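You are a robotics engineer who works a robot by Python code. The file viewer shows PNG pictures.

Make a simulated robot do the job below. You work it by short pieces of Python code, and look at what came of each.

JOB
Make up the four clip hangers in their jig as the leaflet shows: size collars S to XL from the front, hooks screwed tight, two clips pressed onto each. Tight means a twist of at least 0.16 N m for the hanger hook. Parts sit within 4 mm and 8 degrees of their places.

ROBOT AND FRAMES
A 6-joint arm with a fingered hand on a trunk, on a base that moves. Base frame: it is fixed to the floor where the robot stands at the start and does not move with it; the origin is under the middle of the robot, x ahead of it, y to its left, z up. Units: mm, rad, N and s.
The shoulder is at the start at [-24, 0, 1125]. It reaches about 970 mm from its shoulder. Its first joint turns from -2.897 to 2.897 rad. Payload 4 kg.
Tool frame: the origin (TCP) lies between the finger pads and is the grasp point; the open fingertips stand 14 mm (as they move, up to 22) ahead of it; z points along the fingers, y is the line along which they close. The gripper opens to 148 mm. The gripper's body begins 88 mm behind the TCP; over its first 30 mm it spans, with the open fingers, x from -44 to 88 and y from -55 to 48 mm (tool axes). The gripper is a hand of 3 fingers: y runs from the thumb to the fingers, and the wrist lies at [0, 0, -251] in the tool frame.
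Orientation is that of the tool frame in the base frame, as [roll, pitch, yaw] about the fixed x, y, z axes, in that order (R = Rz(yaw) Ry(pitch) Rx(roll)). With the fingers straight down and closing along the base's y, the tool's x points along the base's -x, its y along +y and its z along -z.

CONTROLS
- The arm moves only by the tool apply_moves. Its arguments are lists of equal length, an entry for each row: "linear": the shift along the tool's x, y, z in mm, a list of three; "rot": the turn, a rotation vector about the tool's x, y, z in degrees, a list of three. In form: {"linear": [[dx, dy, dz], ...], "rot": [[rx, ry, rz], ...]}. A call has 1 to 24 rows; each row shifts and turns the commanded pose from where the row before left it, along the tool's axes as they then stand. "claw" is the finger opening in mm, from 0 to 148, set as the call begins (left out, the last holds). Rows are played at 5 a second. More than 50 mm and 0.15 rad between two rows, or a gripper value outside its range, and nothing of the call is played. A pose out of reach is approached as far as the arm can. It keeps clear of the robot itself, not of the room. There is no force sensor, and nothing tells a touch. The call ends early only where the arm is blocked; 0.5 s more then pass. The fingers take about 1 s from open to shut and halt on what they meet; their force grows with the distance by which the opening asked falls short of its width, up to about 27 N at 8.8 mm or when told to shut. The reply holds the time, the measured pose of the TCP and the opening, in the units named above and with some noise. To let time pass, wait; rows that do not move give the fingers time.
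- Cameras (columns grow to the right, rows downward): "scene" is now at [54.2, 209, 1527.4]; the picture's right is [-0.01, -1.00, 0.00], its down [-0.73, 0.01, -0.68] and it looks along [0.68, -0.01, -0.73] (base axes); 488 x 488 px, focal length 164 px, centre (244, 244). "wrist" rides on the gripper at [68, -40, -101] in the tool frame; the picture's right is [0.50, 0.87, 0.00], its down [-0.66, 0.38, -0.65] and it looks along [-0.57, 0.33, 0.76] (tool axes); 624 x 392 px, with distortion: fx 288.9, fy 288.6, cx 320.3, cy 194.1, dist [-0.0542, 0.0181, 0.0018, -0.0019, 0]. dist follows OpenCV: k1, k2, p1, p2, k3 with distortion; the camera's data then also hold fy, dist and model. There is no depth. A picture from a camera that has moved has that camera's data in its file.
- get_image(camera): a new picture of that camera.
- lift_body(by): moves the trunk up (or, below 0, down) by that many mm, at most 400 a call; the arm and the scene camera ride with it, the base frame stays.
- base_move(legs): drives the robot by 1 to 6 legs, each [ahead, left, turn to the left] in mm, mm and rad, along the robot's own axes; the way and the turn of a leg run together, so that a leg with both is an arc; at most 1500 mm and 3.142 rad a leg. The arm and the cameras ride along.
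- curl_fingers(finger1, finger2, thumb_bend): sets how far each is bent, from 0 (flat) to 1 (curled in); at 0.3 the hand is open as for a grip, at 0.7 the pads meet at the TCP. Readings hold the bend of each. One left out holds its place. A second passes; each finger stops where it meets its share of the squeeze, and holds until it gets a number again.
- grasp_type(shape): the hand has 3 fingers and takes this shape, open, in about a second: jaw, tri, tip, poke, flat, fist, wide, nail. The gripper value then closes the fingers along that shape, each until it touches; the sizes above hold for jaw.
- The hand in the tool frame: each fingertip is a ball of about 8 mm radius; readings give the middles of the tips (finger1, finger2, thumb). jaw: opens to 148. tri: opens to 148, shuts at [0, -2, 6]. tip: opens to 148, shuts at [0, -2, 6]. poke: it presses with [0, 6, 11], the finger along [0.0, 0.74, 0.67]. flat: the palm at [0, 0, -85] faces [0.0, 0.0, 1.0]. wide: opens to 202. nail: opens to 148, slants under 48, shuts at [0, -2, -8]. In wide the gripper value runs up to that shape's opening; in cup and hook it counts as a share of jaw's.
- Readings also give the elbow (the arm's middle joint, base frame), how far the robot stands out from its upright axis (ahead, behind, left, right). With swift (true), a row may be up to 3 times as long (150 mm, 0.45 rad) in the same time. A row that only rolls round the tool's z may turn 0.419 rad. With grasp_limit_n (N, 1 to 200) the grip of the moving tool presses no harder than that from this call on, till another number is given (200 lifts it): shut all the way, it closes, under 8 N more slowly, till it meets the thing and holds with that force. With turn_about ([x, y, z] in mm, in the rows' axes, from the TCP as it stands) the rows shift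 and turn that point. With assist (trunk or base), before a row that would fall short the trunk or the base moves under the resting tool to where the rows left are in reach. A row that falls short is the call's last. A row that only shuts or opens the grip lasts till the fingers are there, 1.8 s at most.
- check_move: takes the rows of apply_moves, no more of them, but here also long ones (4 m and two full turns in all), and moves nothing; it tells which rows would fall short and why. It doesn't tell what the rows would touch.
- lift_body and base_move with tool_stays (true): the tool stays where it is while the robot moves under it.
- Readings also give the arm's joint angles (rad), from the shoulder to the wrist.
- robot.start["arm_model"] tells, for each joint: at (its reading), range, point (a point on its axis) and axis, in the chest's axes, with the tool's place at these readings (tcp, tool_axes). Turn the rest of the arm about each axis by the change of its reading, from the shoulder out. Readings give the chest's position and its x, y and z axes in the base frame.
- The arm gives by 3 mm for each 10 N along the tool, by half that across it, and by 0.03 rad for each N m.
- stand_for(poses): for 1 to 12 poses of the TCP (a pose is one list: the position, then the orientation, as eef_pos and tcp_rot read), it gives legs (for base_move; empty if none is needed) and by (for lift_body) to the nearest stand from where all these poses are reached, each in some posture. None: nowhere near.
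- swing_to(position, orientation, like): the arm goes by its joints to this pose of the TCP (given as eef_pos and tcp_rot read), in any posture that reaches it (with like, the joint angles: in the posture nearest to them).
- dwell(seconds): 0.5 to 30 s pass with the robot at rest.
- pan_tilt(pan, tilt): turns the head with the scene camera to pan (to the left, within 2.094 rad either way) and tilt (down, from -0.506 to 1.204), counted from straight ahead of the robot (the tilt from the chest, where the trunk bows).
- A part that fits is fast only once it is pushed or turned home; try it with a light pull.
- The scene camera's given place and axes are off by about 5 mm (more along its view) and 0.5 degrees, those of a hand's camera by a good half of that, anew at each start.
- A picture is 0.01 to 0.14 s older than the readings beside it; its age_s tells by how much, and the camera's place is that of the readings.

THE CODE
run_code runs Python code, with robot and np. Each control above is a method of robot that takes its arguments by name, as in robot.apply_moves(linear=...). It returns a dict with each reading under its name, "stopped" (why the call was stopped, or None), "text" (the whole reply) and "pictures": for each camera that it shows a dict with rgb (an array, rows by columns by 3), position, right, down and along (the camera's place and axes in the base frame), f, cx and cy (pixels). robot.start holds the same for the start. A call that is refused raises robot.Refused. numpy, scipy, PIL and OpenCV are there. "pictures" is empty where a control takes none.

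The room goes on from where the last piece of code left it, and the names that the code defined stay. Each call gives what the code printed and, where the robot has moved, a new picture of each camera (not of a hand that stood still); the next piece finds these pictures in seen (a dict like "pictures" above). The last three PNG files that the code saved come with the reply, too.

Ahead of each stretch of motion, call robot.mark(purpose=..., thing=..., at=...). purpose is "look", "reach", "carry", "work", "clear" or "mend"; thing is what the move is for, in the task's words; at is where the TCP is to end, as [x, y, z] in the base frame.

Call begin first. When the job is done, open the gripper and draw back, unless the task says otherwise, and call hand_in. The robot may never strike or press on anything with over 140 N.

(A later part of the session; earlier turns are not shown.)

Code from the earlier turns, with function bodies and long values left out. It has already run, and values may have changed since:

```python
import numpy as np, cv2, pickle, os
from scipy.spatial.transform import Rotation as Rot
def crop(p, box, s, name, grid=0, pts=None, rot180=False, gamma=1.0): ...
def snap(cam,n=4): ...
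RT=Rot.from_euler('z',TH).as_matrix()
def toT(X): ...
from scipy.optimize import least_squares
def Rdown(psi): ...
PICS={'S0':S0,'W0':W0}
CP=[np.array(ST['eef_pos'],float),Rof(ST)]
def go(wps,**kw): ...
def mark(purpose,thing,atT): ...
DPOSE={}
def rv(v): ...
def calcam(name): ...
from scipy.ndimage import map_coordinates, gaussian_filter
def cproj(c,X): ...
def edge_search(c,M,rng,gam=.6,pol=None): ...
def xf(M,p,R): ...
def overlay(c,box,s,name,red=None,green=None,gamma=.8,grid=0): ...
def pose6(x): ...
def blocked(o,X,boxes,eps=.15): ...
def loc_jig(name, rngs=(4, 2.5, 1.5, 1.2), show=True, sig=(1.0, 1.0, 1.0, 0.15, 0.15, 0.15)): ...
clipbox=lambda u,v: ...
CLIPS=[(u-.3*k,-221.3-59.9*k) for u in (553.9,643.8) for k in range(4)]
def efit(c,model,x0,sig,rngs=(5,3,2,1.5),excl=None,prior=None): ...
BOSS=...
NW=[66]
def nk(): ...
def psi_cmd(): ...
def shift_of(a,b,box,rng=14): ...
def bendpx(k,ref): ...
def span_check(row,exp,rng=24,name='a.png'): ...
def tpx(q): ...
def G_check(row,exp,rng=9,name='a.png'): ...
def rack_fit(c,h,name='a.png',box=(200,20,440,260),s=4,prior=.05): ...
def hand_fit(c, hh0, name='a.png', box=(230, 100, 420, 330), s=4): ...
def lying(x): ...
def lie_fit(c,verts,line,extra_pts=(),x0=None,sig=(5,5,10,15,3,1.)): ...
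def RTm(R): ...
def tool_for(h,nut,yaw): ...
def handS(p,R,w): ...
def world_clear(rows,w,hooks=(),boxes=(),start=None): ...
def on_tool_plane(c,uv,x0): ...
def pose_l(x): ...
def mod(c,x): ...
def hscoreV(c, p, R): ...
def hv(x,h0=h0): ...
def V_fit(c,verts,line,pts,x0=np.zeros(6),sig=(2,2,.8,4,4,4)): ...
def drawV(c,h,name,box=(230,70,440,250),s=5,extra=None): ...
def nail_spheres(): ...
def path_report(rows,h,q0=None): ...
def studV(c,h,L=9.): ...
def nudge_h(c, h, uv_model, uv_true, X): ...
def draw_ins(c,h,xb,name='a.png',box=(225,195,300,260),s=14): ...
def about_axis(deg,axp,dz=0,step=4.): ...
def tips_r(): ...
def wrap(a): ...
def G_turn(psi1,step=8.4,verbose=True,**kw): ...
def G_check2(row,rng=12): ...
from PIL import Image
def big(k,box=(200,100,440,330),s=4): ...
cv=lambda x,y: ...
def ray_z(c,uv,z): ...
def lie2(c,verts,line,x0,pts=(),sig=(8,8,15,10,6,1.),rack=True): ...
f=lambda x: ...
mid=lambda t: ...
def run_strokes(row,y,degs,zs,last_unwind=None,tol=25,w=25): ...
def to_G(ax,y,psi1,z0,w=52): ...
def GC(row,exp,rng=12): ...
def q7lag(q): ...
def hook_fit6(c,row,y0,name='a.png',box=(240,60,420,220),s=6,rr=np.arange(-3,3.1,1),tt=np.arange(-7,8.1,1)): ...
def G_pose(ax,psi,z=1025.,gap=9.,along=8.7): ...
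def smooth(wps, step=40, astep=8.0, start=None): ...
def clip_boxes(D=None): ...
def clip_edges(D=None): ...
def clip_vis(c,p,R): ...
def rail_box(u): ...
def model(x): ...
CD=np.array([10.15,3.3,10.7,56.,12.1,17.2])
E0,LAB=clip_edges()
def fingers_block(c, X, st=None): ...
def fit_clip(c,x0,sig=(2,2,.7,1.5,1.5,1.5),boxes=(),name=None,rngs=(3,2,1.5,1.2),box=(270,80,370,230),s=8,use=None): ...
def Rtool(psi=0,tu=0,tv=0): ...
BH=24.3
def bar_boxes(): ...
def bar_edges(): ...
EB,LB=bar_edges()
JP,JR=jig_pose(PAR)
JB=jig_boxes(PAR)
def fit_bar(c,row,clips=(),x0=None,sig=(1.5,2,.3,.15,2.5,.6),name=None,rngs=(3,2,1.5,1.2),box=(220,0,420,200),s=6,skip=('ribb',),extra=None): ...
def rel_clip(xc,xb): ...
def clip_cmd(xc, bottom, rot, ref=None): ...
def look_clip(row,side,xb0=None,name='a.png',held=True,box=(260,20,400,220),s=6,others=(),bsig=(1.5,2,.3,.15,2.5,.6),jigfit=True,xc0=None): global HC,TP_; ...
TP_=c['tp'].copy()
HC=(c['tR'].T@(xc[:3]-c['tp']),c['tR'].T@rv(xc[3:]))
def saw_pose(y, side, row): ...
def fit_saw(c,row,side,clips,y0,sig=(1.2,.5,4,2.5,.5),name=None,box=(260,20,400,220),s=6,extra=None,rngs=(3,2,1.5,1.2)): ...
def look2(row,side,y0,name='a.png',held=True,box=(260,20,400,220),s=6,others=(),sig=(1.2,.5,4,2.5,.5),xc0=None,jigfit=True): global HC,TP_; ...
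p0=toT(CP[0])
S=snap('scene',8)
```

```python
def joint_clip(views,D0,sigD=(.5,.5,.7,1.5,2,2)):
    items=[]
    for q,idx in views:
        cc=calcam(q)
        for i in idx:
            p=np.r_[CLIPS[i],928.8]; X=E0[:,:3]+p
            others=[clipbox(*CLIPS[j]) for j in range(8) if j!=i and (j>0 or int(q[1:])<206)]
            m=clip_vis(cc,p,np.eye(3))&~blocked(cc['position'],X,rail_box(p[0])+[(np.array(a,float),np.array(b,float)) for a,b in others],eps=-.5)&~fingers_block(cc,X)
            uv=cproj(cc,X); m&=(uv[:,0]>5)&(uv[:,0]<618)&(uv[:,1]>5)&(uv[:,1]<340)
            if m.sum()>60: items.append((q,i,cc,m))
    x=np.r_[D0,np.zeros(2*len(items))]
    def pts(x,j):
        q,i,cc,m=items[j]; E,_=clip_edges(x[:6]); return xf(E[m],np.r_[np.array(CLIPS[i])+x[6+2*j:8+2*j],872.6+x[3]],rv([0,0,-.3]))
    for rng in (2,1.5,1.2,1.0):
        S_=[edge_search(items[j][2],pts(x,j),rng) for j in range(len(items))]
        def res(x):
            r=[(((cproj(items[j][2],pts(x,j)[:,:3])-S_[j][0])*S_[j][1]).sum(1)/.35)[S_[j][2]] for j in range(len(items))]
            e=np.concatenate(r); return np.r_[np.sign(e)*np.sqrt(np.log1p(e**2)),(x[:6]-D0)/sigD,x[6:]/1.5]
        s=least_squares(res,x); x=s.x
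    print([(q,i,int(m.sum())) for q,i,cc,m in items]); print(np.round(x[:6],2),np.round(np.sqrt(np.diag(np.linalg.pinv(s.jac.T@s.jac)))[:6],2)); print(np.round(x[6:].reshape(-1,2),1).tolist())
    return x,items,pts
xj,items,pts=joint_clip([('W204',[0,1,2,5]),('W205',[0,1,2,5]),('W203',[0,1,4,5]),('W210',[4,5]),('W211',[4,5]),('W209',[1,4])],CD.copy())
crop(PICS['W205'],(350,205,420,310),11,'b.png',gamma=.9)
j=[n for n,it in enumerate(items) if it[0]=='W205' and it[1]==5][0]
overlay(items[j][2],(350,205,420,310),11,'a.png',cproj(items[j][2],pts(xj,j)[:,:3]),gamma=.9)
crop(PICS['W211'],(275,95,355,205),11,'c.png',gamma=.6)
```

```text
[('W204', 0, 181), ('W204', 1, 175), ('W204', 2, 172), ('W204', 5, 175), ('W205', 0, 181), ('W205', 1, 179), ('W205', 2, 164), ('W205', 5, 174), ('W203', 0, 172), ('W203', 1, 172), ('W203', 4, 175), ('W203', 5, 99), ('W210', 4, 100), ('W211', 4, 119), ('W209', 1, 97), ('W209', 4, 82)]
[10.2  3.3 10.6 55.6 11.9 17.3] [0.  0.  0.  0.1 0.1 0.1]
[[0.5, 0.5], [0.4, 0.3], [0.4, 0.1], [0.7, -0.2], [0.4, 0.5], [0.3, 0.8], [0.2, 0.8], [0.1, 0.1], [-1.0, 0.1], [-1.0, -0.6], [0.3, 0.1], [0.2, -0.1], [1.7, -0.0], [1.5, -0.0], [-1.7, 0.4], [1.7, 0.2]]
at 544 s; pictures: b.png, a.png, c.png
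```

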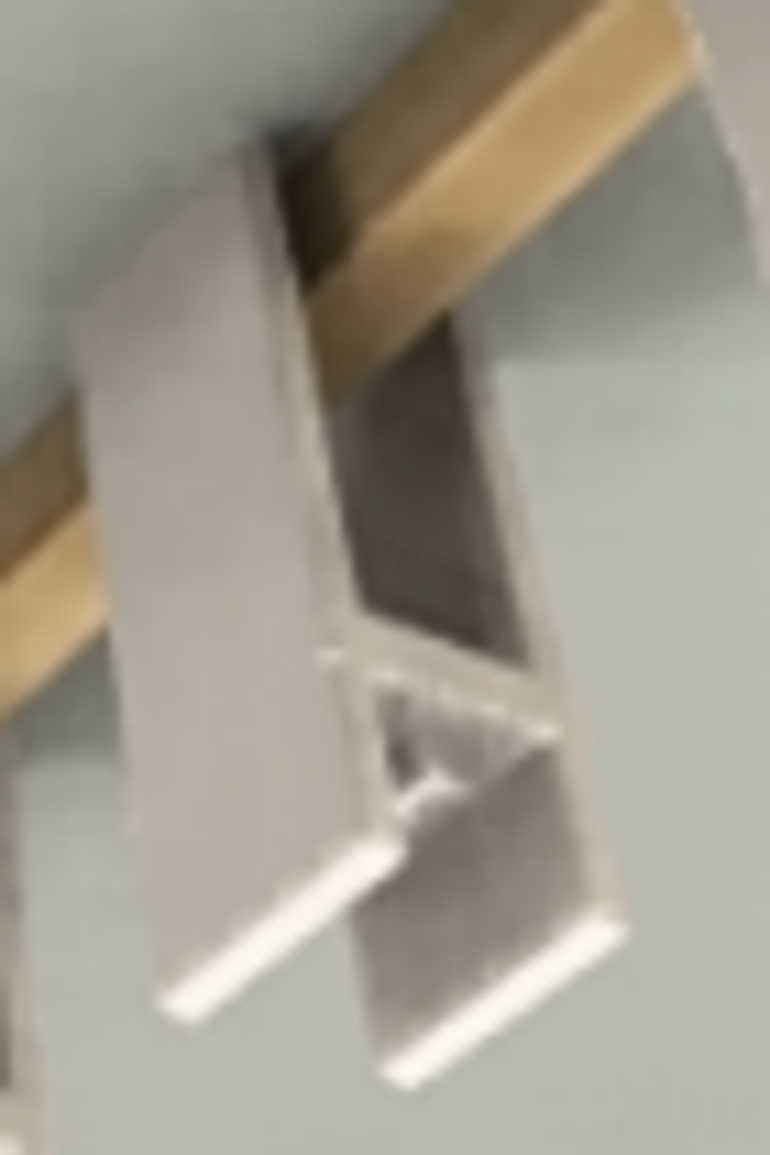

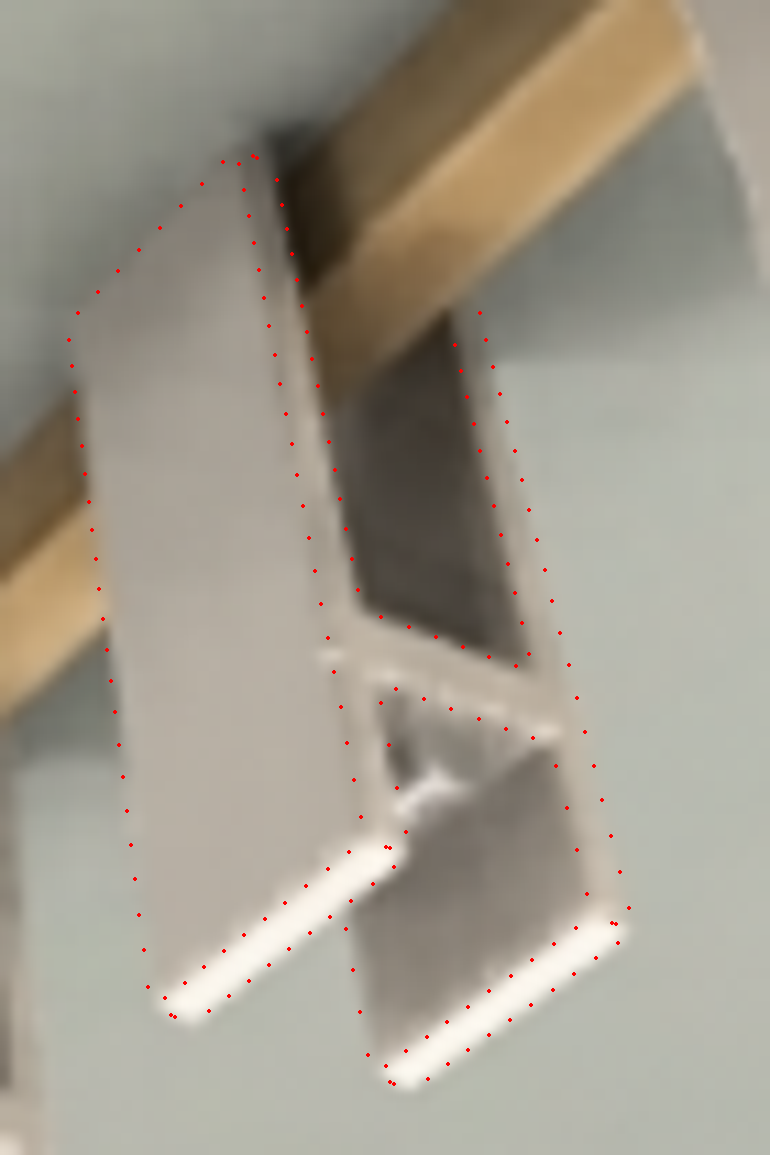

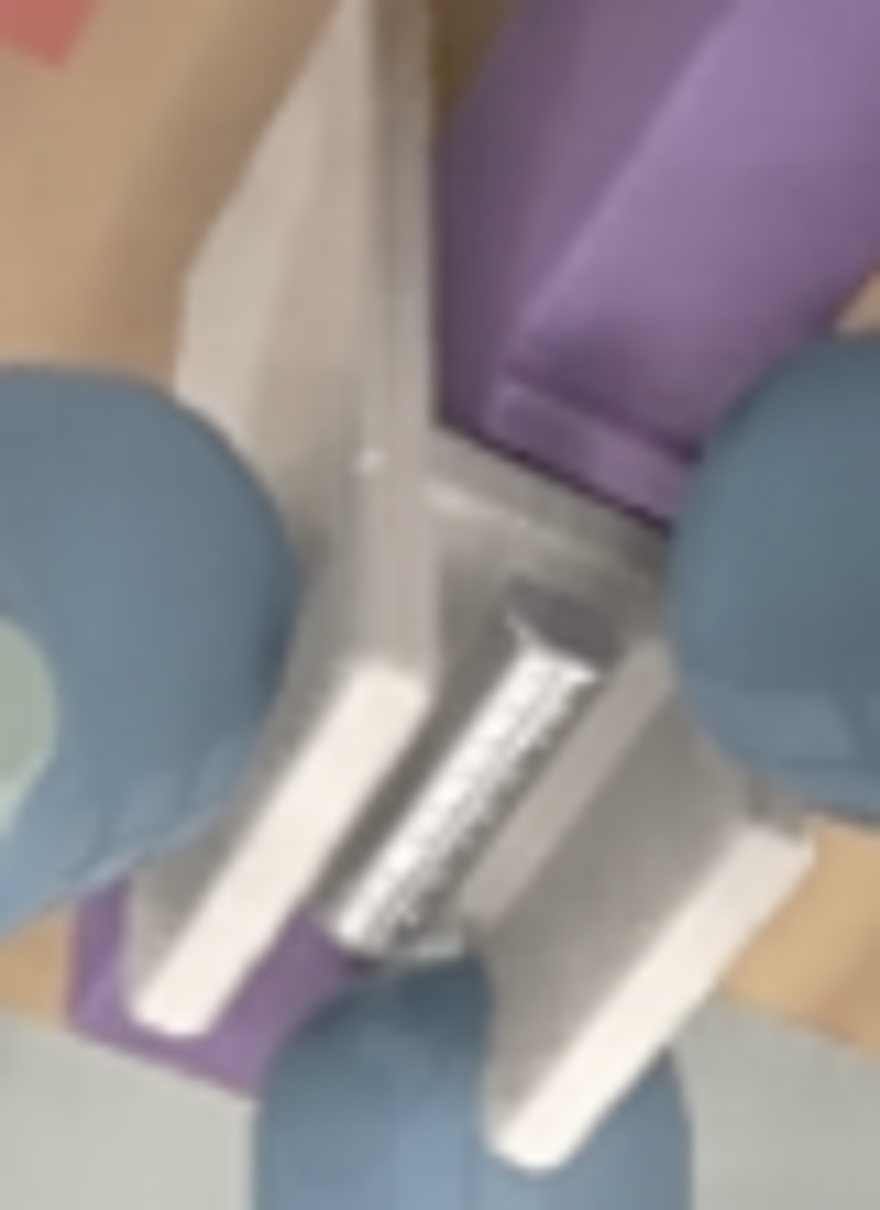

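```python
p0=toT(CP[0])
go([(p0+[0,0.8,6.0],None,3)],verbose=False)
c,xc,y=look2(0,-1,[555.4,-20.1,-0.1,1,0.1],sig=(1.2,.8,4,2.5,.5))
S=snap('scene',8); crop(S,(235,270,335,330),12,'b.png',gamma=.9)
crop(c,(275,95,355,205),11,'c.png',gamma=.6)
```

```text
W212 dpose [-0.11, 1.25, 0.5, -0.15, -0.0, 0.1] tcp [557.11, -115.43, 958.63] cmd [560.7, -115.8, 958.3] tips [19.3 16.5 16.7]
 clip [556.54, -114.91, 961.32, 0.08, 1.51, 0.57] 110 0.11 in hand [0.52, -0.43, -2.71] [0.2, 4.4, 0.9]
 bar u,v,rock,lean,yaw [555.81, -20.59, 0.52, 2.33, 0.54] [0.24, 0.12, 0.31, 0.25, 0.18] 47 0.16
  {'bottom': [-1.27, -94.32, -33.6], 'bridge': [-1.82, -94.02, 5.19], 'rot': [-0.4, -0.8, 0.0]}
at 545 s; pictures: scene, wrist, a.png, b.png, c.png
```

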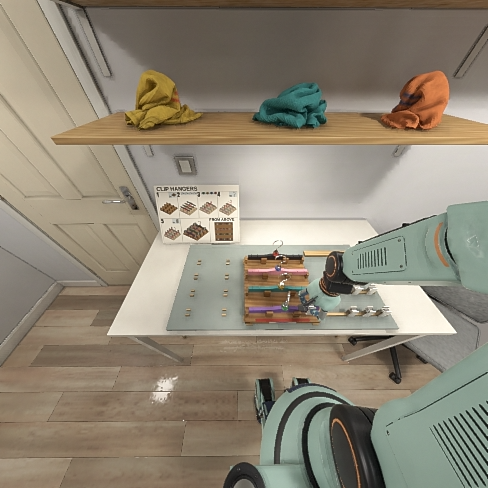

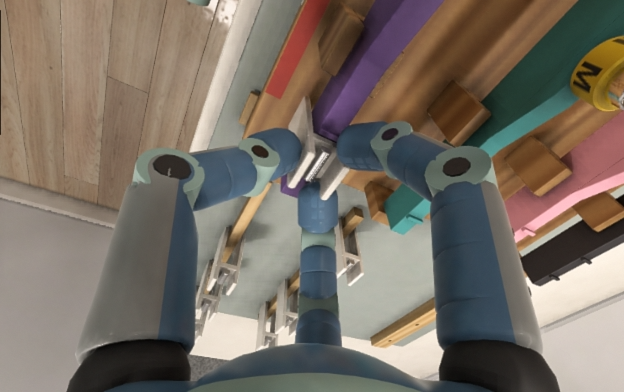

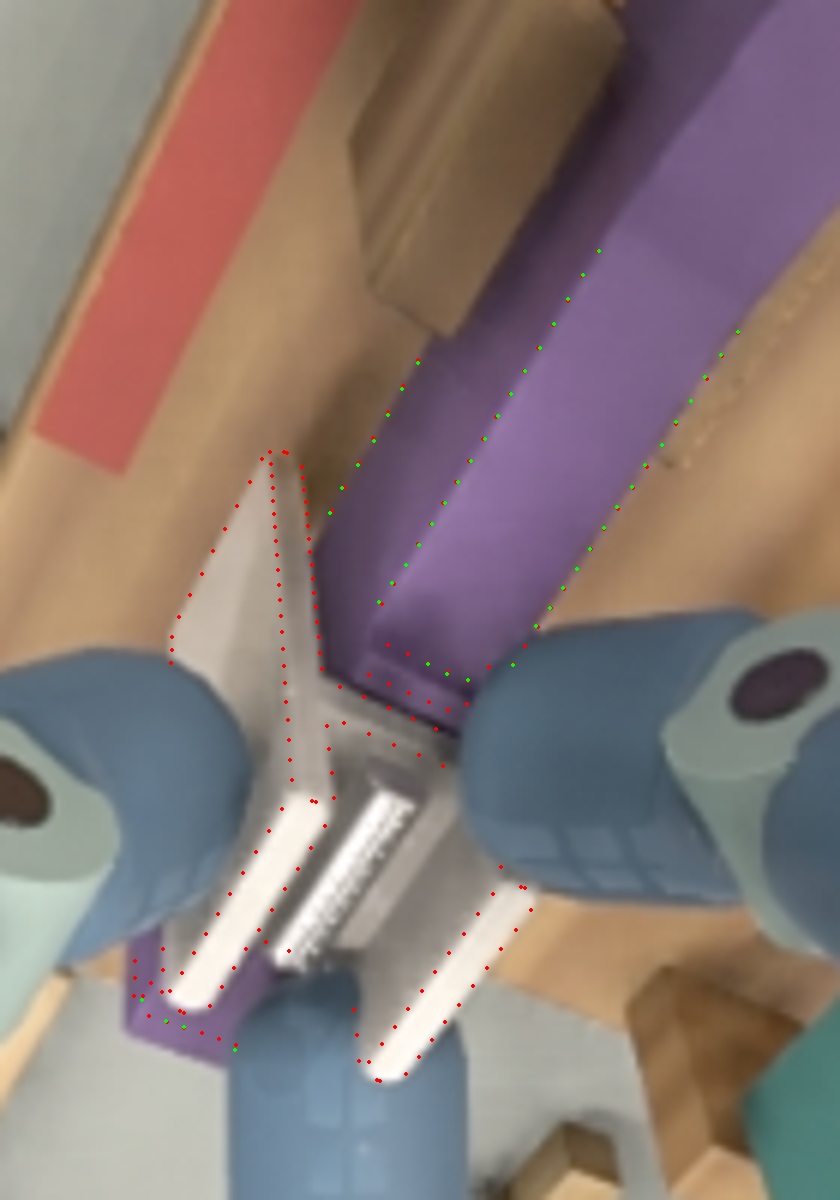

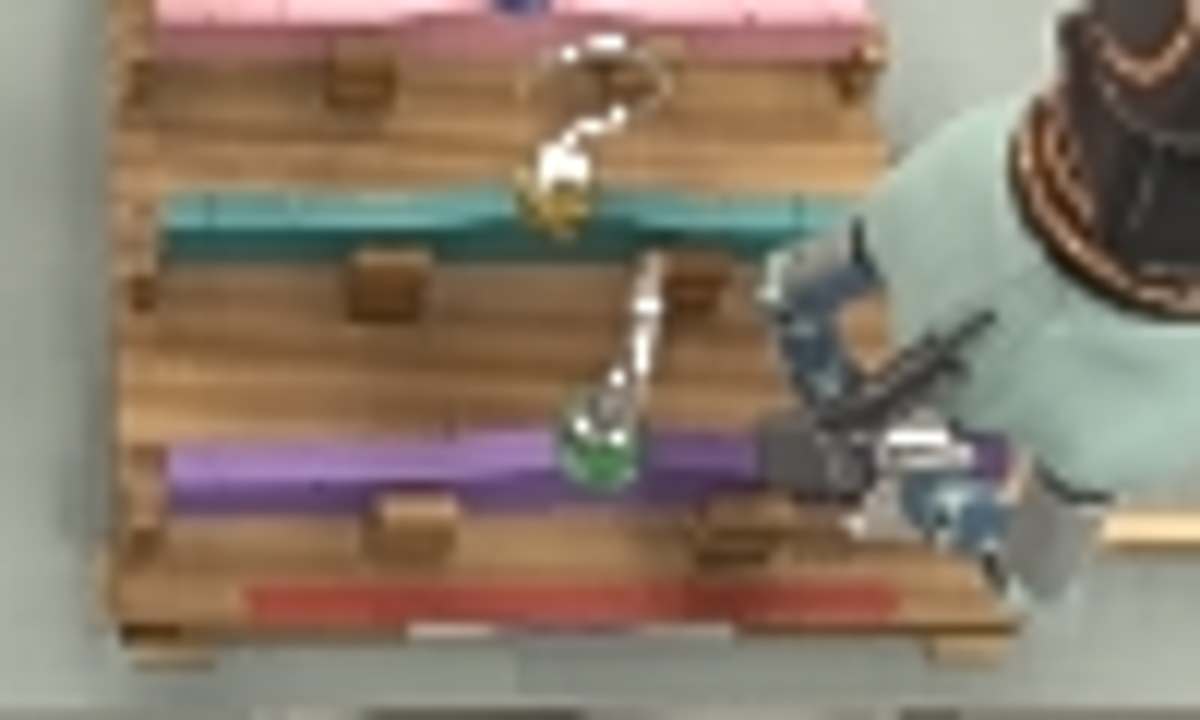

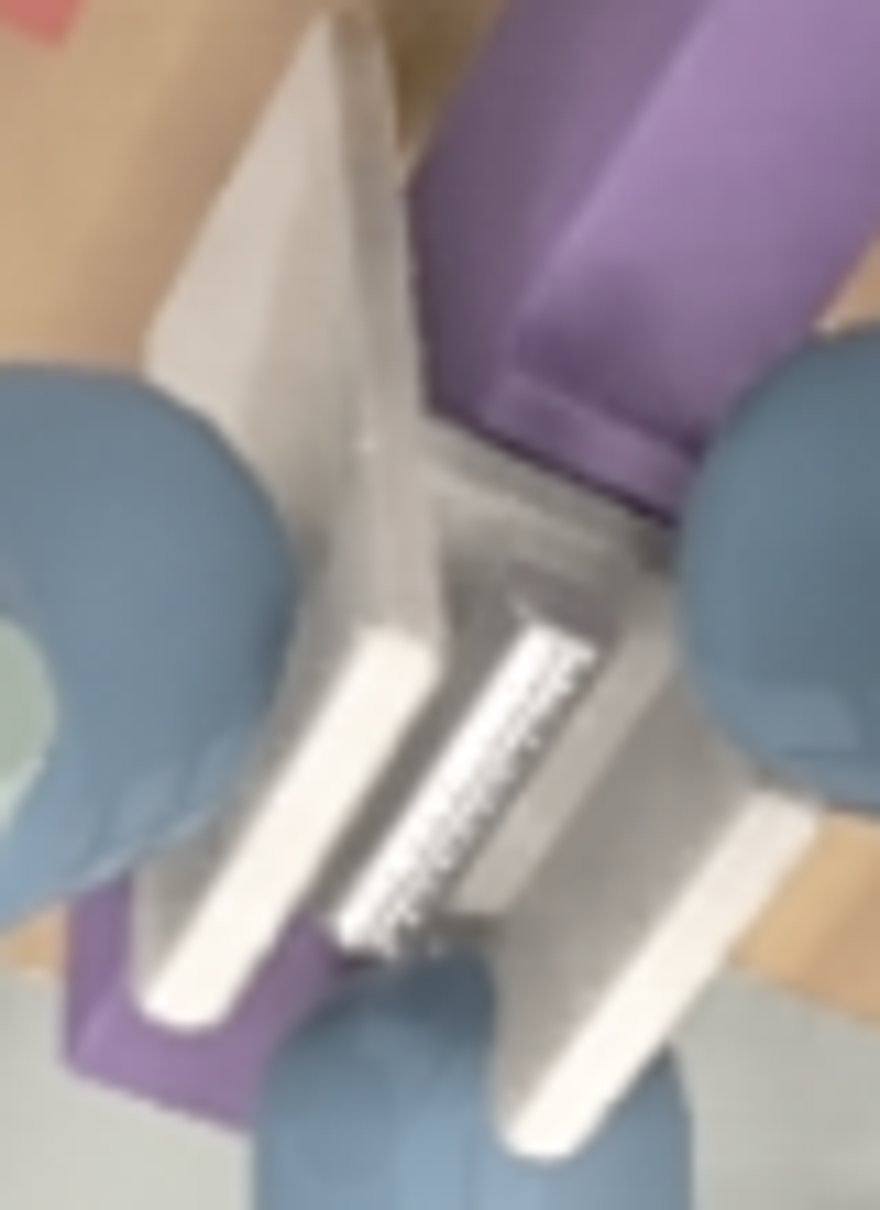

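```python
for r0 in (-.7,-1.2,-1.8,-2.3):
    y,iy=fit_saw(c,0,-1,[xc],[555.4,-20.1,r0,1.5,0.2],sig=(1.2,.8,2,2.5,.5),rngs=(2,1.5,1.2),name='a.png'); print(r0,np.round(y,2),iy['sd'],iy['n'],iy['med'],rel_clip(xc,saw_pose(y,-1,0)))
ims=[]
for q in ('W210','W211','W212'):
    crop(PICS[q],(270,0,450,200),3,'tmp.jpg',gamma=.7); ims.append(np.array(Image.open('tmp.jpg')))
Image.fromarray(np.hstack(ims)).save('b.png')
for nm,bx in (('near fork',(322,15,345,58)),('red',(255,40,295,100)),('teal fork',(432,85,485,140)),('bar top',(368,20,420,75)),('bar end',(278,176,296,196)),('rib',(322,124,338,136))):
    print(nm,shift_of(PICS['W210'],PICS['W212'],bx,5),shift_of(PICS['W211'],PICS['W212'],bx,7))
```

```text
-0.7 [555.8 -20.6   0.5   2.3   0.5] [0.24, 0.11, 0.3, 0.25, 0.18] 47 0.15 {'bottom': [-1.26, -94.31, -33.63], 'bridge': [-1.82, -94.05, 5.16], 'rot': [-0.4, -0.8, 0.0]}
-1.2 [555.5 -21.6  -0.8   2.1   0.4] [0.17, 0.17, 0.1, 0.24, 0.1] 56 0.24 {'bottom': [-0.66, -93.12, -36.09], 'bridge': [-1.04, -93.71, 2.71], 'rot': [0.9, -0.6, 0.2]}
-1.8 [555.5 -21.6  -0.8   2.1   0.4] [0.17, 0.17, 0.1, 0.24, 0.1] 56 0.24 {'bottom': [-0.66, -93.12, -36.09], 'bridge': [-1.04, -93.72, 2.7], 'rot': [0.9, -0.6, 0.2]}
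-2.3 [555.5 -21.6  -0.8   2.1   0.4] [0.17, 0.17, 0.1, 0.24, 0.1] 56 0.24 {'bottom': [-0.66, -93.12, -36.1], 'bridge': [-1.04, -93.72, 2.69], 'rot': [0.9, -0.6, 0.2]}
Traceback (most recent call last):
  File "code281", line 8, in <module>
    print(nm,shift_of(PICS['W210'],PICS['W212'],bx,5),shift_of(PICS['W211'],PICS['W212'],bx,7))
             ~~~~~~~~^^^^^^^^^^^^^^^^^^^^^^^^^^^^^^^^
  File "code109", line 4, in shift_of
    A=np.asarray(PICS[a]['rgb'],np.float32); B=np.asarray(PICS[b]['rgb'],np.float32); x0,y0,x1,y1=box
                 ~~~~^^^
TypeError: unhashable type: 'dict'
at 545 s; pictures: a.png, b.png
```

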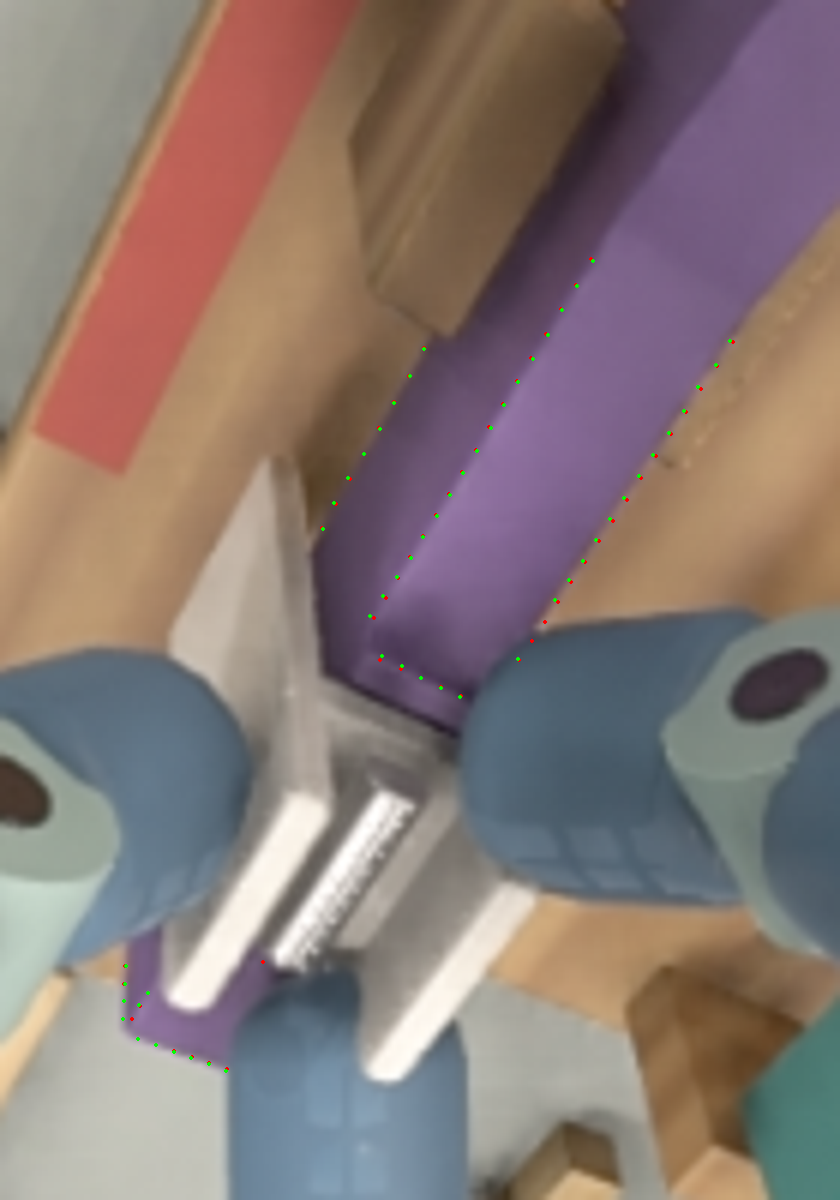

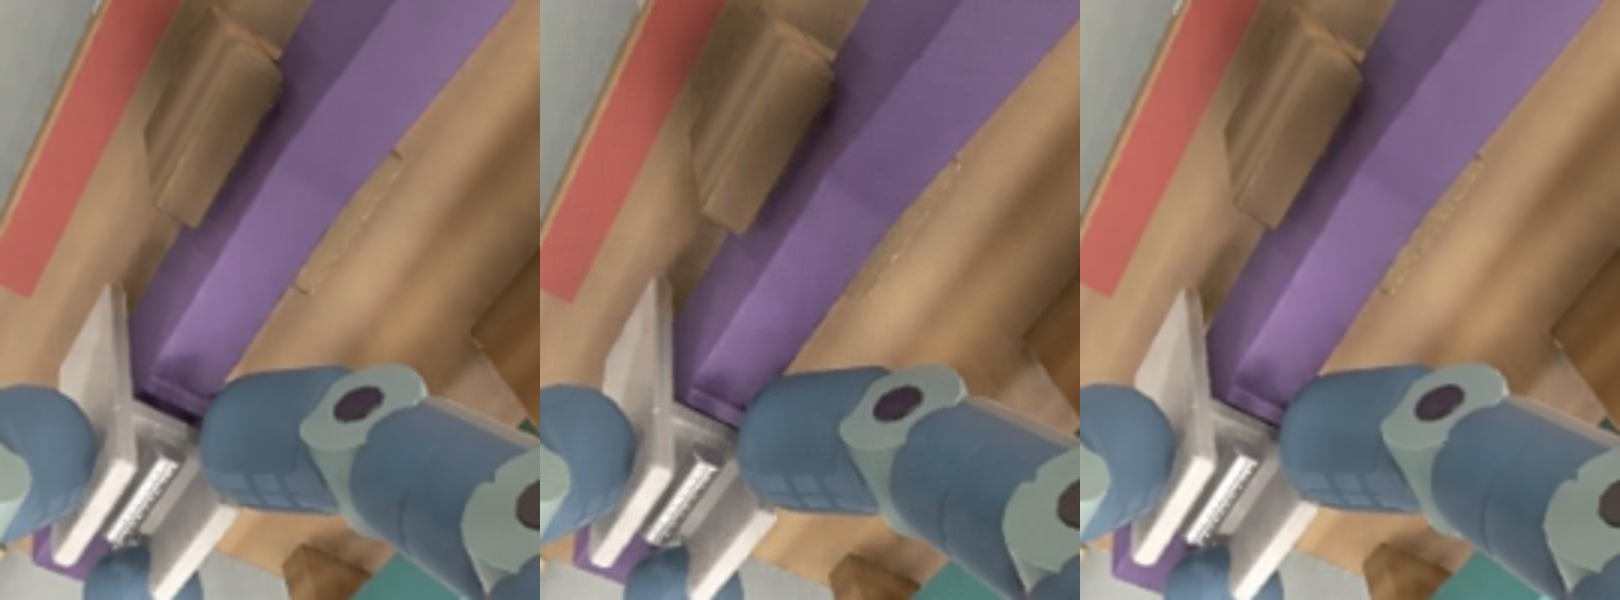

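```python
for nm,bx in (('near fork',(322,15,345,58)),('red',(255,40,295,100)),('teal fork',(432,85,485,140)),('bar end',(278,176,296,196)),('rib',(322,124,338,136))):
    print(nm,shift_of('W210','W212',bx,5))
def prof_v(q,y,v0,v1,z=BH,us=np.arange(-4,4.1,.5),side=-1,row=0):
    cc=calcam(q); p,R=pose6(saw_pose(y,side,row)); vs=np.arange(v0,v1,.1); G=np.asarray(cc['rgb'],float).mean(2)
    P=np.array([[u,v,z] for v in vs for u in us])@R.T+p; uv=cproj(cc,P)
    return vs,map_coordinates(G,[uv[:,1],uv[:,0]],order=3).reshape(len(vs),-1).mean(1)
def edge_v(q,y,v0,v1,z=BH,sgn=1,**k):
    vs,g=prof_v(q,y,v0,v1,z,**k); d=sgn*np.gradient(gaussian_filter(g,3)); return round(vs[8+d[8:-8].argmax()],2),round(d[8:-8].max()*10,1)
for q,y_ in (('W210',[555.3,-20.2,0,1.9,.3]),('W211',[555.45,-20.12,4.03,1.58,.24]),('W212',[555.5,-21.6,-.8,2.1,.4]),('W212',[555.2,-20.2,-1.8,2.1,.2])):
    print(q,y_,'crease',edge_v(q,y_,-52,-38,sgn=-1),'rib far edge',edge_v(q,y_,-86,-80,BH+2,sgn=1,us=np.arange(-4,1.1,.5)),'end',edge_v(q,y_,-129,-121,sgn=-1,us=np.arange(-5,2.1,.5)))
```

```text
near fork (array([0. , 0.1]), 0.96)
red (array([0.3, 0.4]), 0.99)
teal fork (array([-0.3, -0.3]), 0.99)
bar end (array([-0.2, -0. ]), 0.85)
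rib (array([ 4.5, -5. ]), 0.57)
W210 [555.3, -20.2, 0, 1.9, 0.3] crease (np.float64(-46.0), np.float64(4.6)) rib far edge (np.float64(-83.0), np.float64(26.7)) end (np.float64(-124.9), np.float64(61.1))
W211 [555.45, -20.12, 4.03, 1.58, 0.24] crease (np.float64(-45.8), np.float64(6.0)) rib far edge (np.float64(-82.6), np.float64(28.6)) end (np.float64(-125.0), np.float64(53.7))
W212 [555.5, -21.6, -0.8, 2.1, 0.4] crease (np.float64(-45.5), np.float64(5.3)) rib far edge (np.float64(-82.5), np.float64(32.1)) end (np.float64(-125.1), np.float64(63.3))
W212 [555.2, -20.2, -1.8, 2.1, 0.2] crease (np.float64(-47.0), np.float64(5.3)) rib far edge (np.float64(-83.2), np.float64(33.0)) end (np.float64(-124.2), np.float64(65.6))
at 545 s; pictures: none, as the robot has not moved
```

```python
p0=toT(CP[0]); print(p0)
go([(p0+[0,2.0,-2.6],None,5),(p0+[0,5.5,-3.6],None,5),(p0+[0,6.5,-5.6],None,5)],grasp_limit_n=22,verbose=False)
c,xc,y=look2(0,-1,[555.4,-18.3,0.3,1.5,0.1],sig=(1.2,1.5,4,2.5,.5))
def ev(q,y_,side=-1,row=0):
    f=lambda a:float(a[0])
    return dict(crease=f(edge_v(q,y_,-52,-38,sgn=-1)),rib=f(edge_v(q,y_,-86,-80,BH+2,sgn=1,us=np.arange(-4,1.1,.5))),end=f(edge_v(q,y_,-129,-121,sgn=-1,us=np.arange(-5,2.1,.5))))
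print(ev('W%d'%NW[0],y))
S=snap('scene',8); crop(S,(235,270,335,330),12,'b.png',gamma=.9)
crop(c,(275,95,355,205),11,'c.png',gamma=.6)
```

```text
[ 560.7 -115.8  958.3]
W213 dpose [-0.36, 0.09, -0.94, -0.22, 0.03, 0.01] tcp [556.73, -113.19, 954.97] cmd [560.7, -109.3, 952.7] tips [16.7 17.2 16.1]
 clip [556.32, -114.03, 957.95, 0.5, 0.89, 0.28] 107 0.14 in hand [-0.86, -0.25, -2.99] [0.8, 3.9, 0.6]
 bar u,v,rock,lean,yaw [555.53, -19.35, 0.07, 1.54, 0.29] [0.18, 0.08, 0.19, 0.24, 0.11] 48 0.14
  {'bottom': [-0.21, -94.21, -37.2], 'bridge': [-0.65, -94.5, 1.59], 'rot': [0.4, -0.7, -0.0]}
{'crease': -46.2, 'rib': -82.8, 'end': -125.0}
at 546 s; pictures: scene, wrist, a.png, b.png, c.png
```

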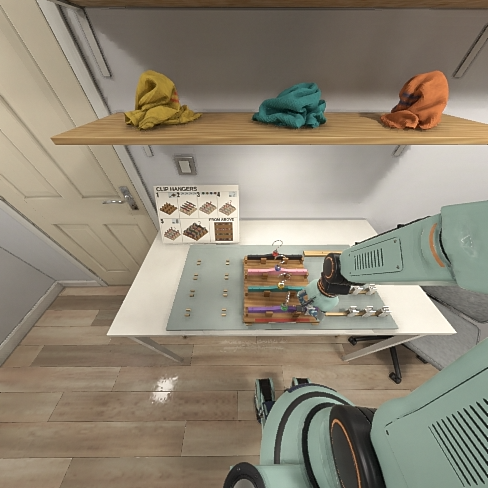

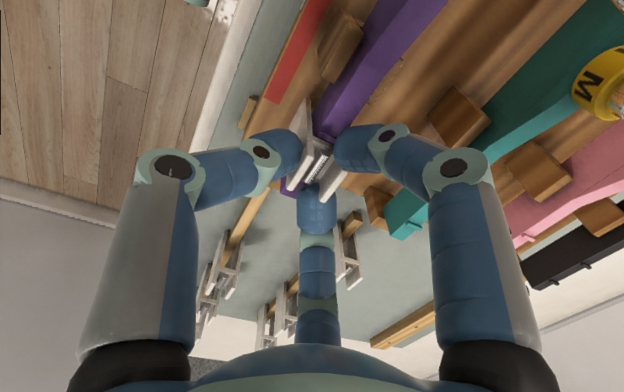

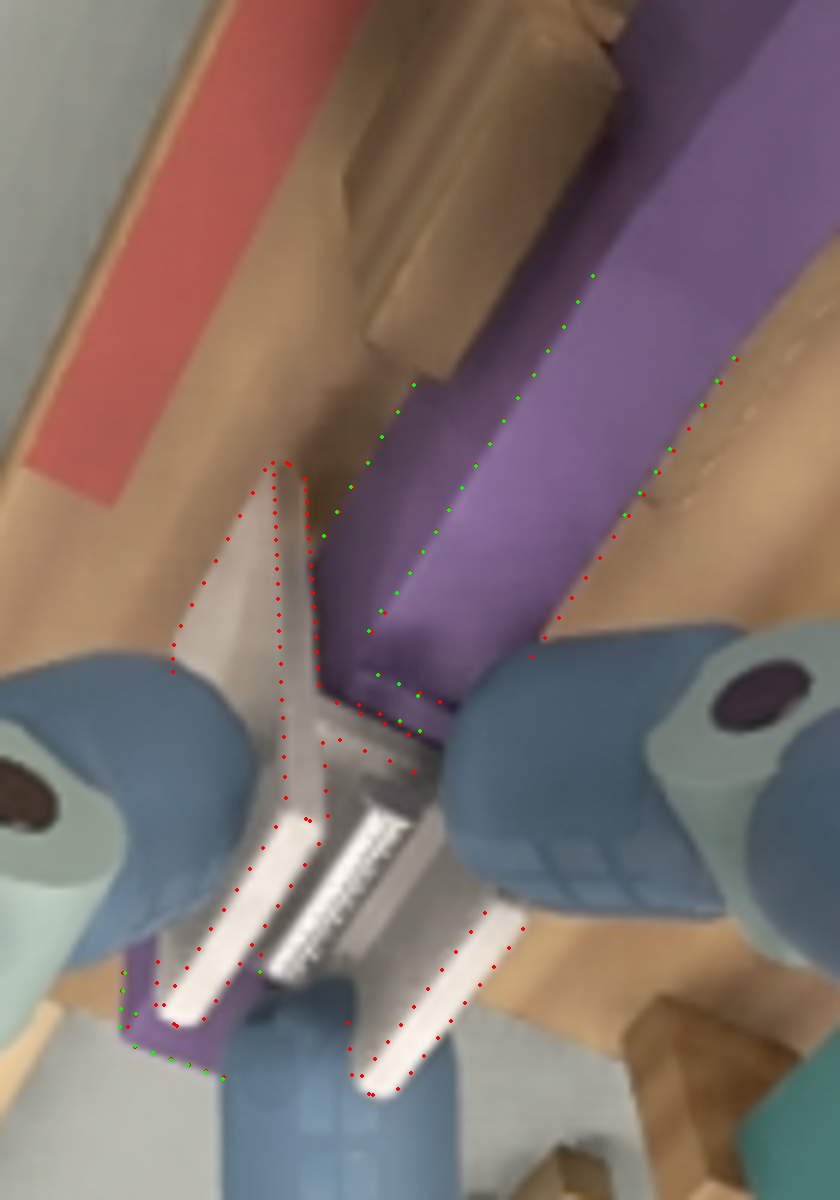

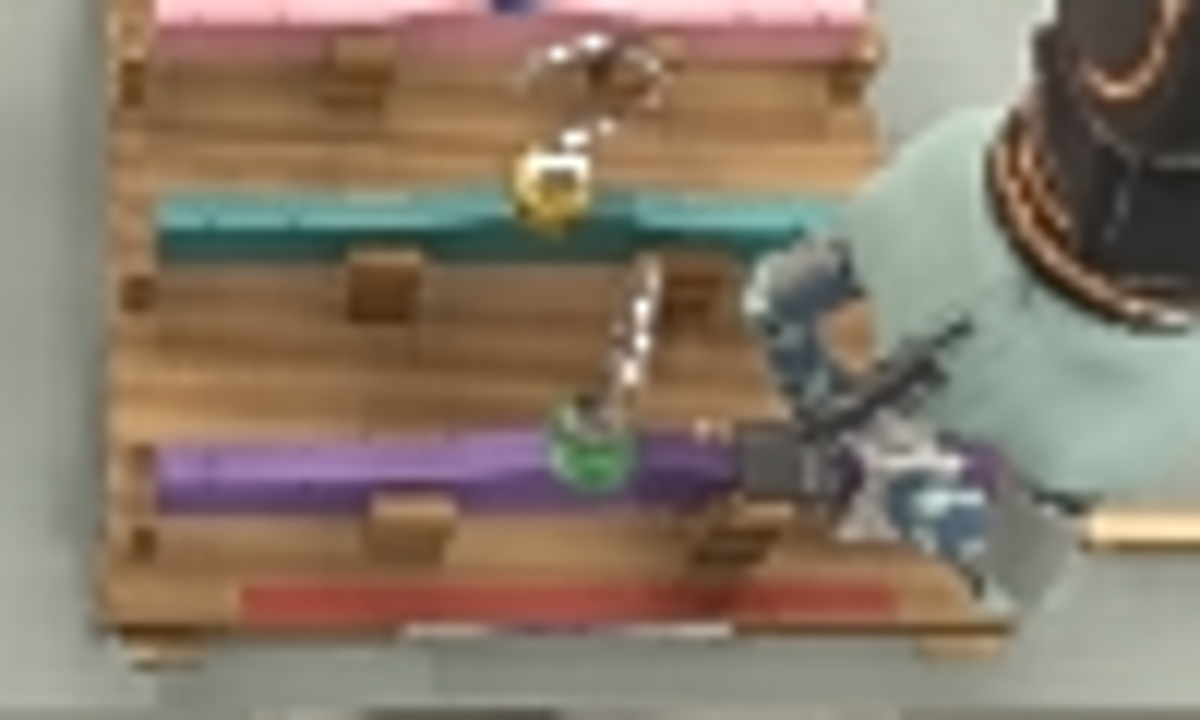

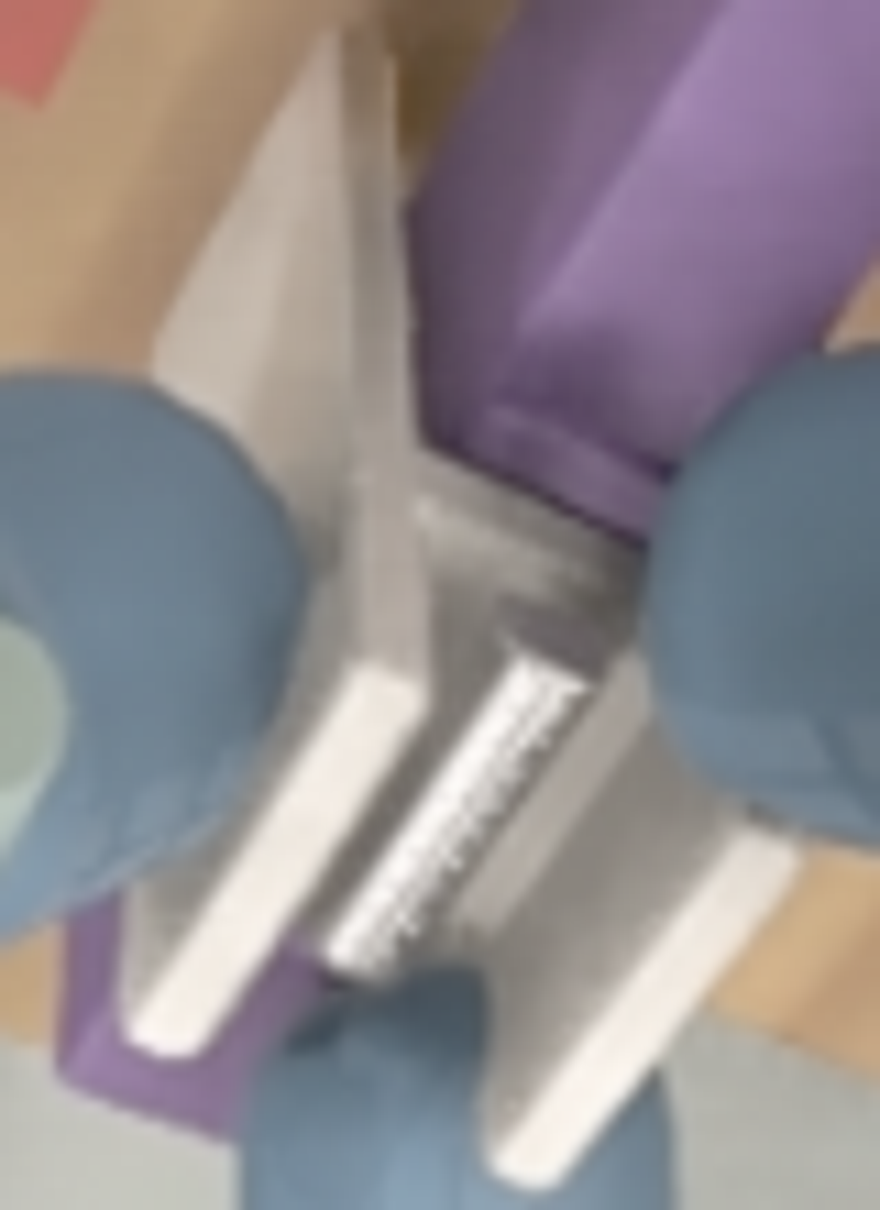

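```python
def scene_shift(A,B,box):
    a=np.asarray(A['rgb'],np.float32).mean(2); b=np.asarray(B['rgb'],np.float32).mean(2); x0,y0,x1,y1=box
    yy,xx=np.mgrid[y0:y1,x0:x1]; a=gaussian_filter(a,.7); b=gaussian_filter(b,.7); t=a[y0:y1,x0:x1]
    def f(d):
        w=map_coordinates(b,[yy+d[1],xx+d[0]],order=3); return ((w-w.mean())/w.std()-(t-t.mean())/t.std()).ravel()
    return np.round(least_squares(f,[0.,0.],diff_step=None,x_scale=1,jac=lambda d:np.c_[(f(d+[.05,0])-f(d-[.05,0]))/.1,(f(d+[0,.05])-f(d-[0,.05]))/.1]).x,2)
PICS['S213']=S
for nm,bx in (('jig',(242,255,275,300)),('blocks',(185,258,232,318)),('leaflet',(160,190,235,240))): print(nm,scene_shift(PICS['S209'],S,bx))
p0=toT(CP[0])
go([(p0+[0,0,-3.3],None,5)],verbose=False)
c,xc,y=look2(0,-1,[555.4,-19.3,0.3,1.5,0.1],sig=(1.2,1.5,4,2.5,.5))
print(ev('W%d'%NW[0],y))
crop(c,(275,95,355,205),11,'c.png',gamma=.6)
```

```text
jig [-0.5  0. ]
blocks [-0.3  0.1]
leaflet [-0.2  0.1]
W214 dpose [0.56, 0.02, -0.0, -0.21, -0.08, 0.02] tcp [556.79, -113.23, 954.43] cmd [560.7, -109.3, 949.4] tips [16.7 17.2 16.1]
 clip [556.25, -114.03, 957.98, 0.77, 0.73, 0.25] 106 0.14 in hand [-0.83, -0.34, -3.57] [1.2, 3.9, 0.5]
 bar u,v,rock,lean,yaw [555.69, -19.18, -0.01, 1.3, 0.26] [0.19, 0.17, 0.1, 0.24, 0.1] 47 0.13
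  {'bottom': [-0.29, -94.1, -37.23], 'bridge': [-0.67, -94.62, 1.56], 'rot': [0.8, -0.6, 0.0]}
{'crease': -46.3, 'rib': -83.0, 'end': -125.0}
at 546 s; pictures: scene, wrist, a.png, c.png
```

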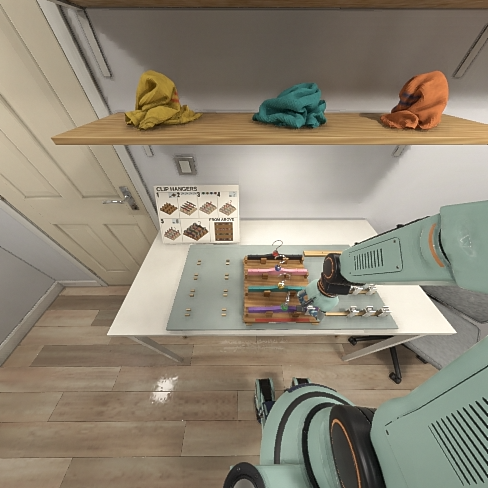

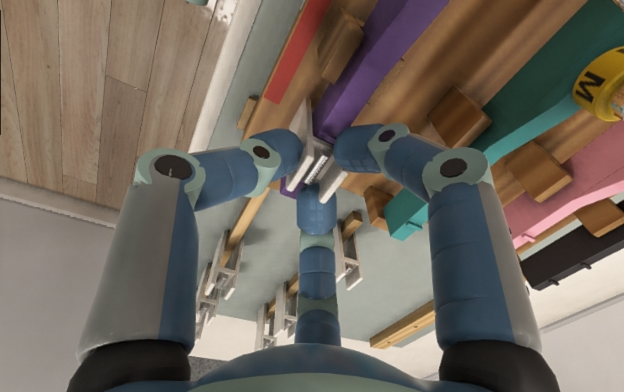

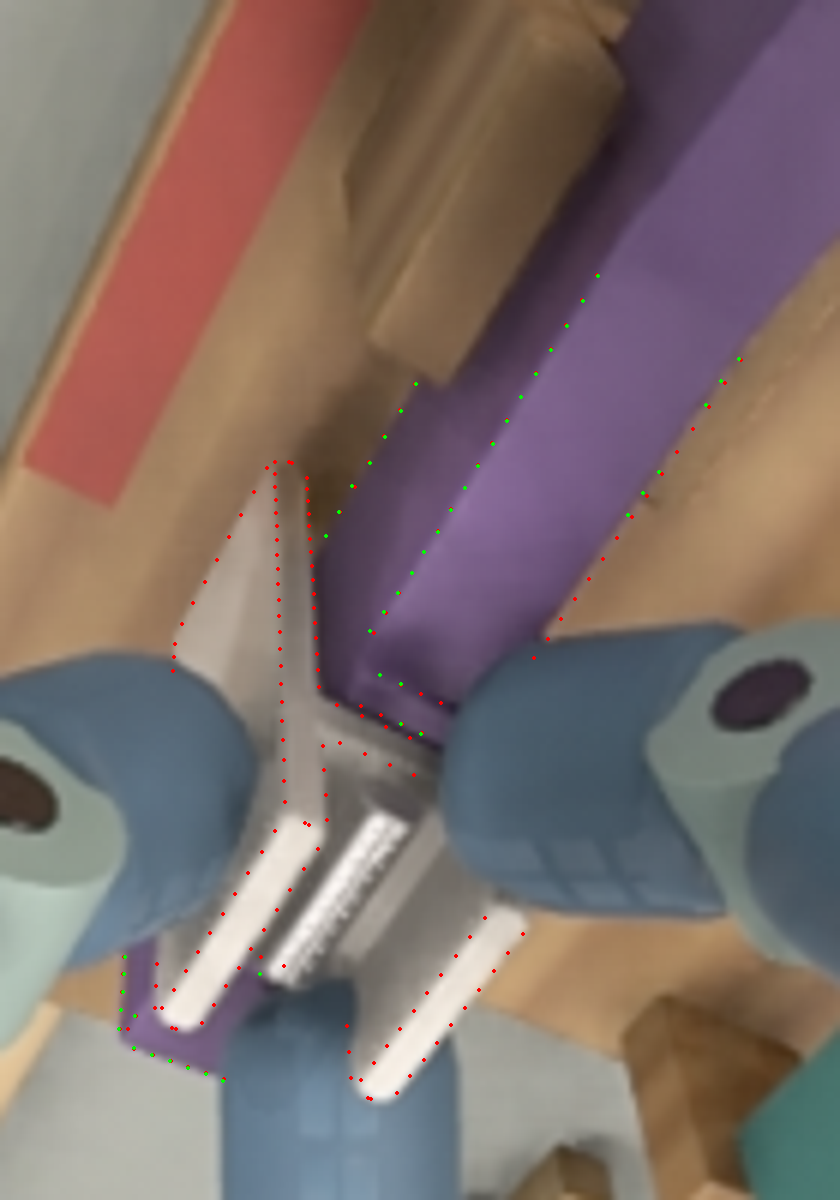

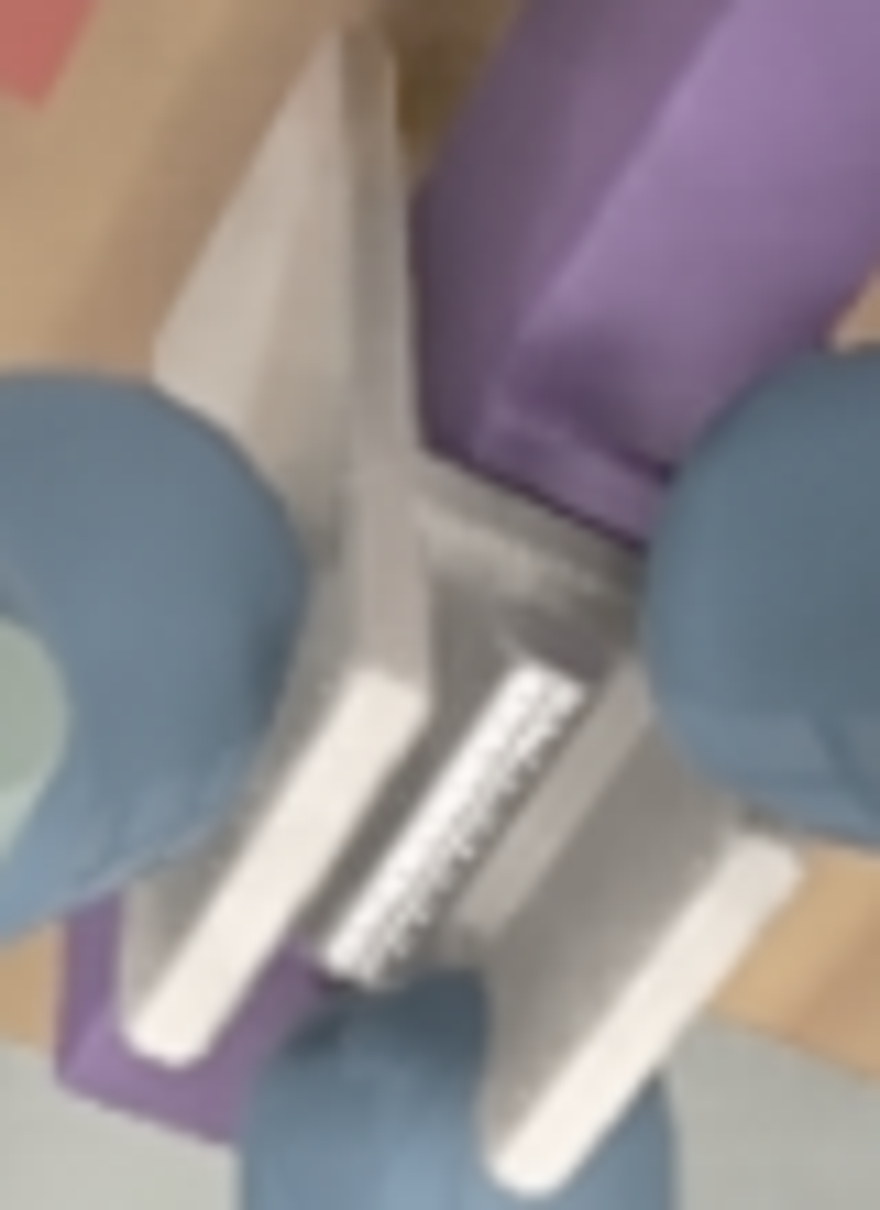

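```python
CLIP_ON={(0,-1):xc.copy()}
mark('clear','first clip of the S hanger',[556.8,-115,980])
go([(np.array([560.5,-113.8,955.0]),None,10,1)],verbose=False)
go([(toT(CP[0]),None,10,2)],claw=44,grasp_limit_n=15,verbose=False)
c,xc,y=look2(0,-1,[555.4,-19.3,0.1,.5,0.1],sig=(1.2,1.5,2,2.5,.5),held=False,xc0=xc)
crop(c,(275,85,355,205),10,'c.png',gamma=.6)
```

```text
W215 dpose [0.3, 0.71, -0.1, -0.15, 0.02, 0.06] tcp [556.09, -113.92, 955.55] cmd [560.5, -113.8, 955.0] tips [29.6 29.6 30.2]
 clip [555.76, -114.24, 958.05, 0.38, 0.32, -0.41] 139 0.18 in hand [-0.32, -0.2, -2.52] [1.2, 3.9, 0.5]
 bar u,v,rock,lean,yaw [555.22, -19.63, 0.68, 1.12, 0.37] [0.16, 0.08, 0.18, 0.22, 0.09] 73 0.23
  {'bottom': [-0.15, -94.38, -36.76], 'bridge': [-0.68, -94.18, 2.04], 'rot': [-0.3, -0.8, -0.8]}
at 548 s; pictures: scene, wrist, a.png, c.png
```

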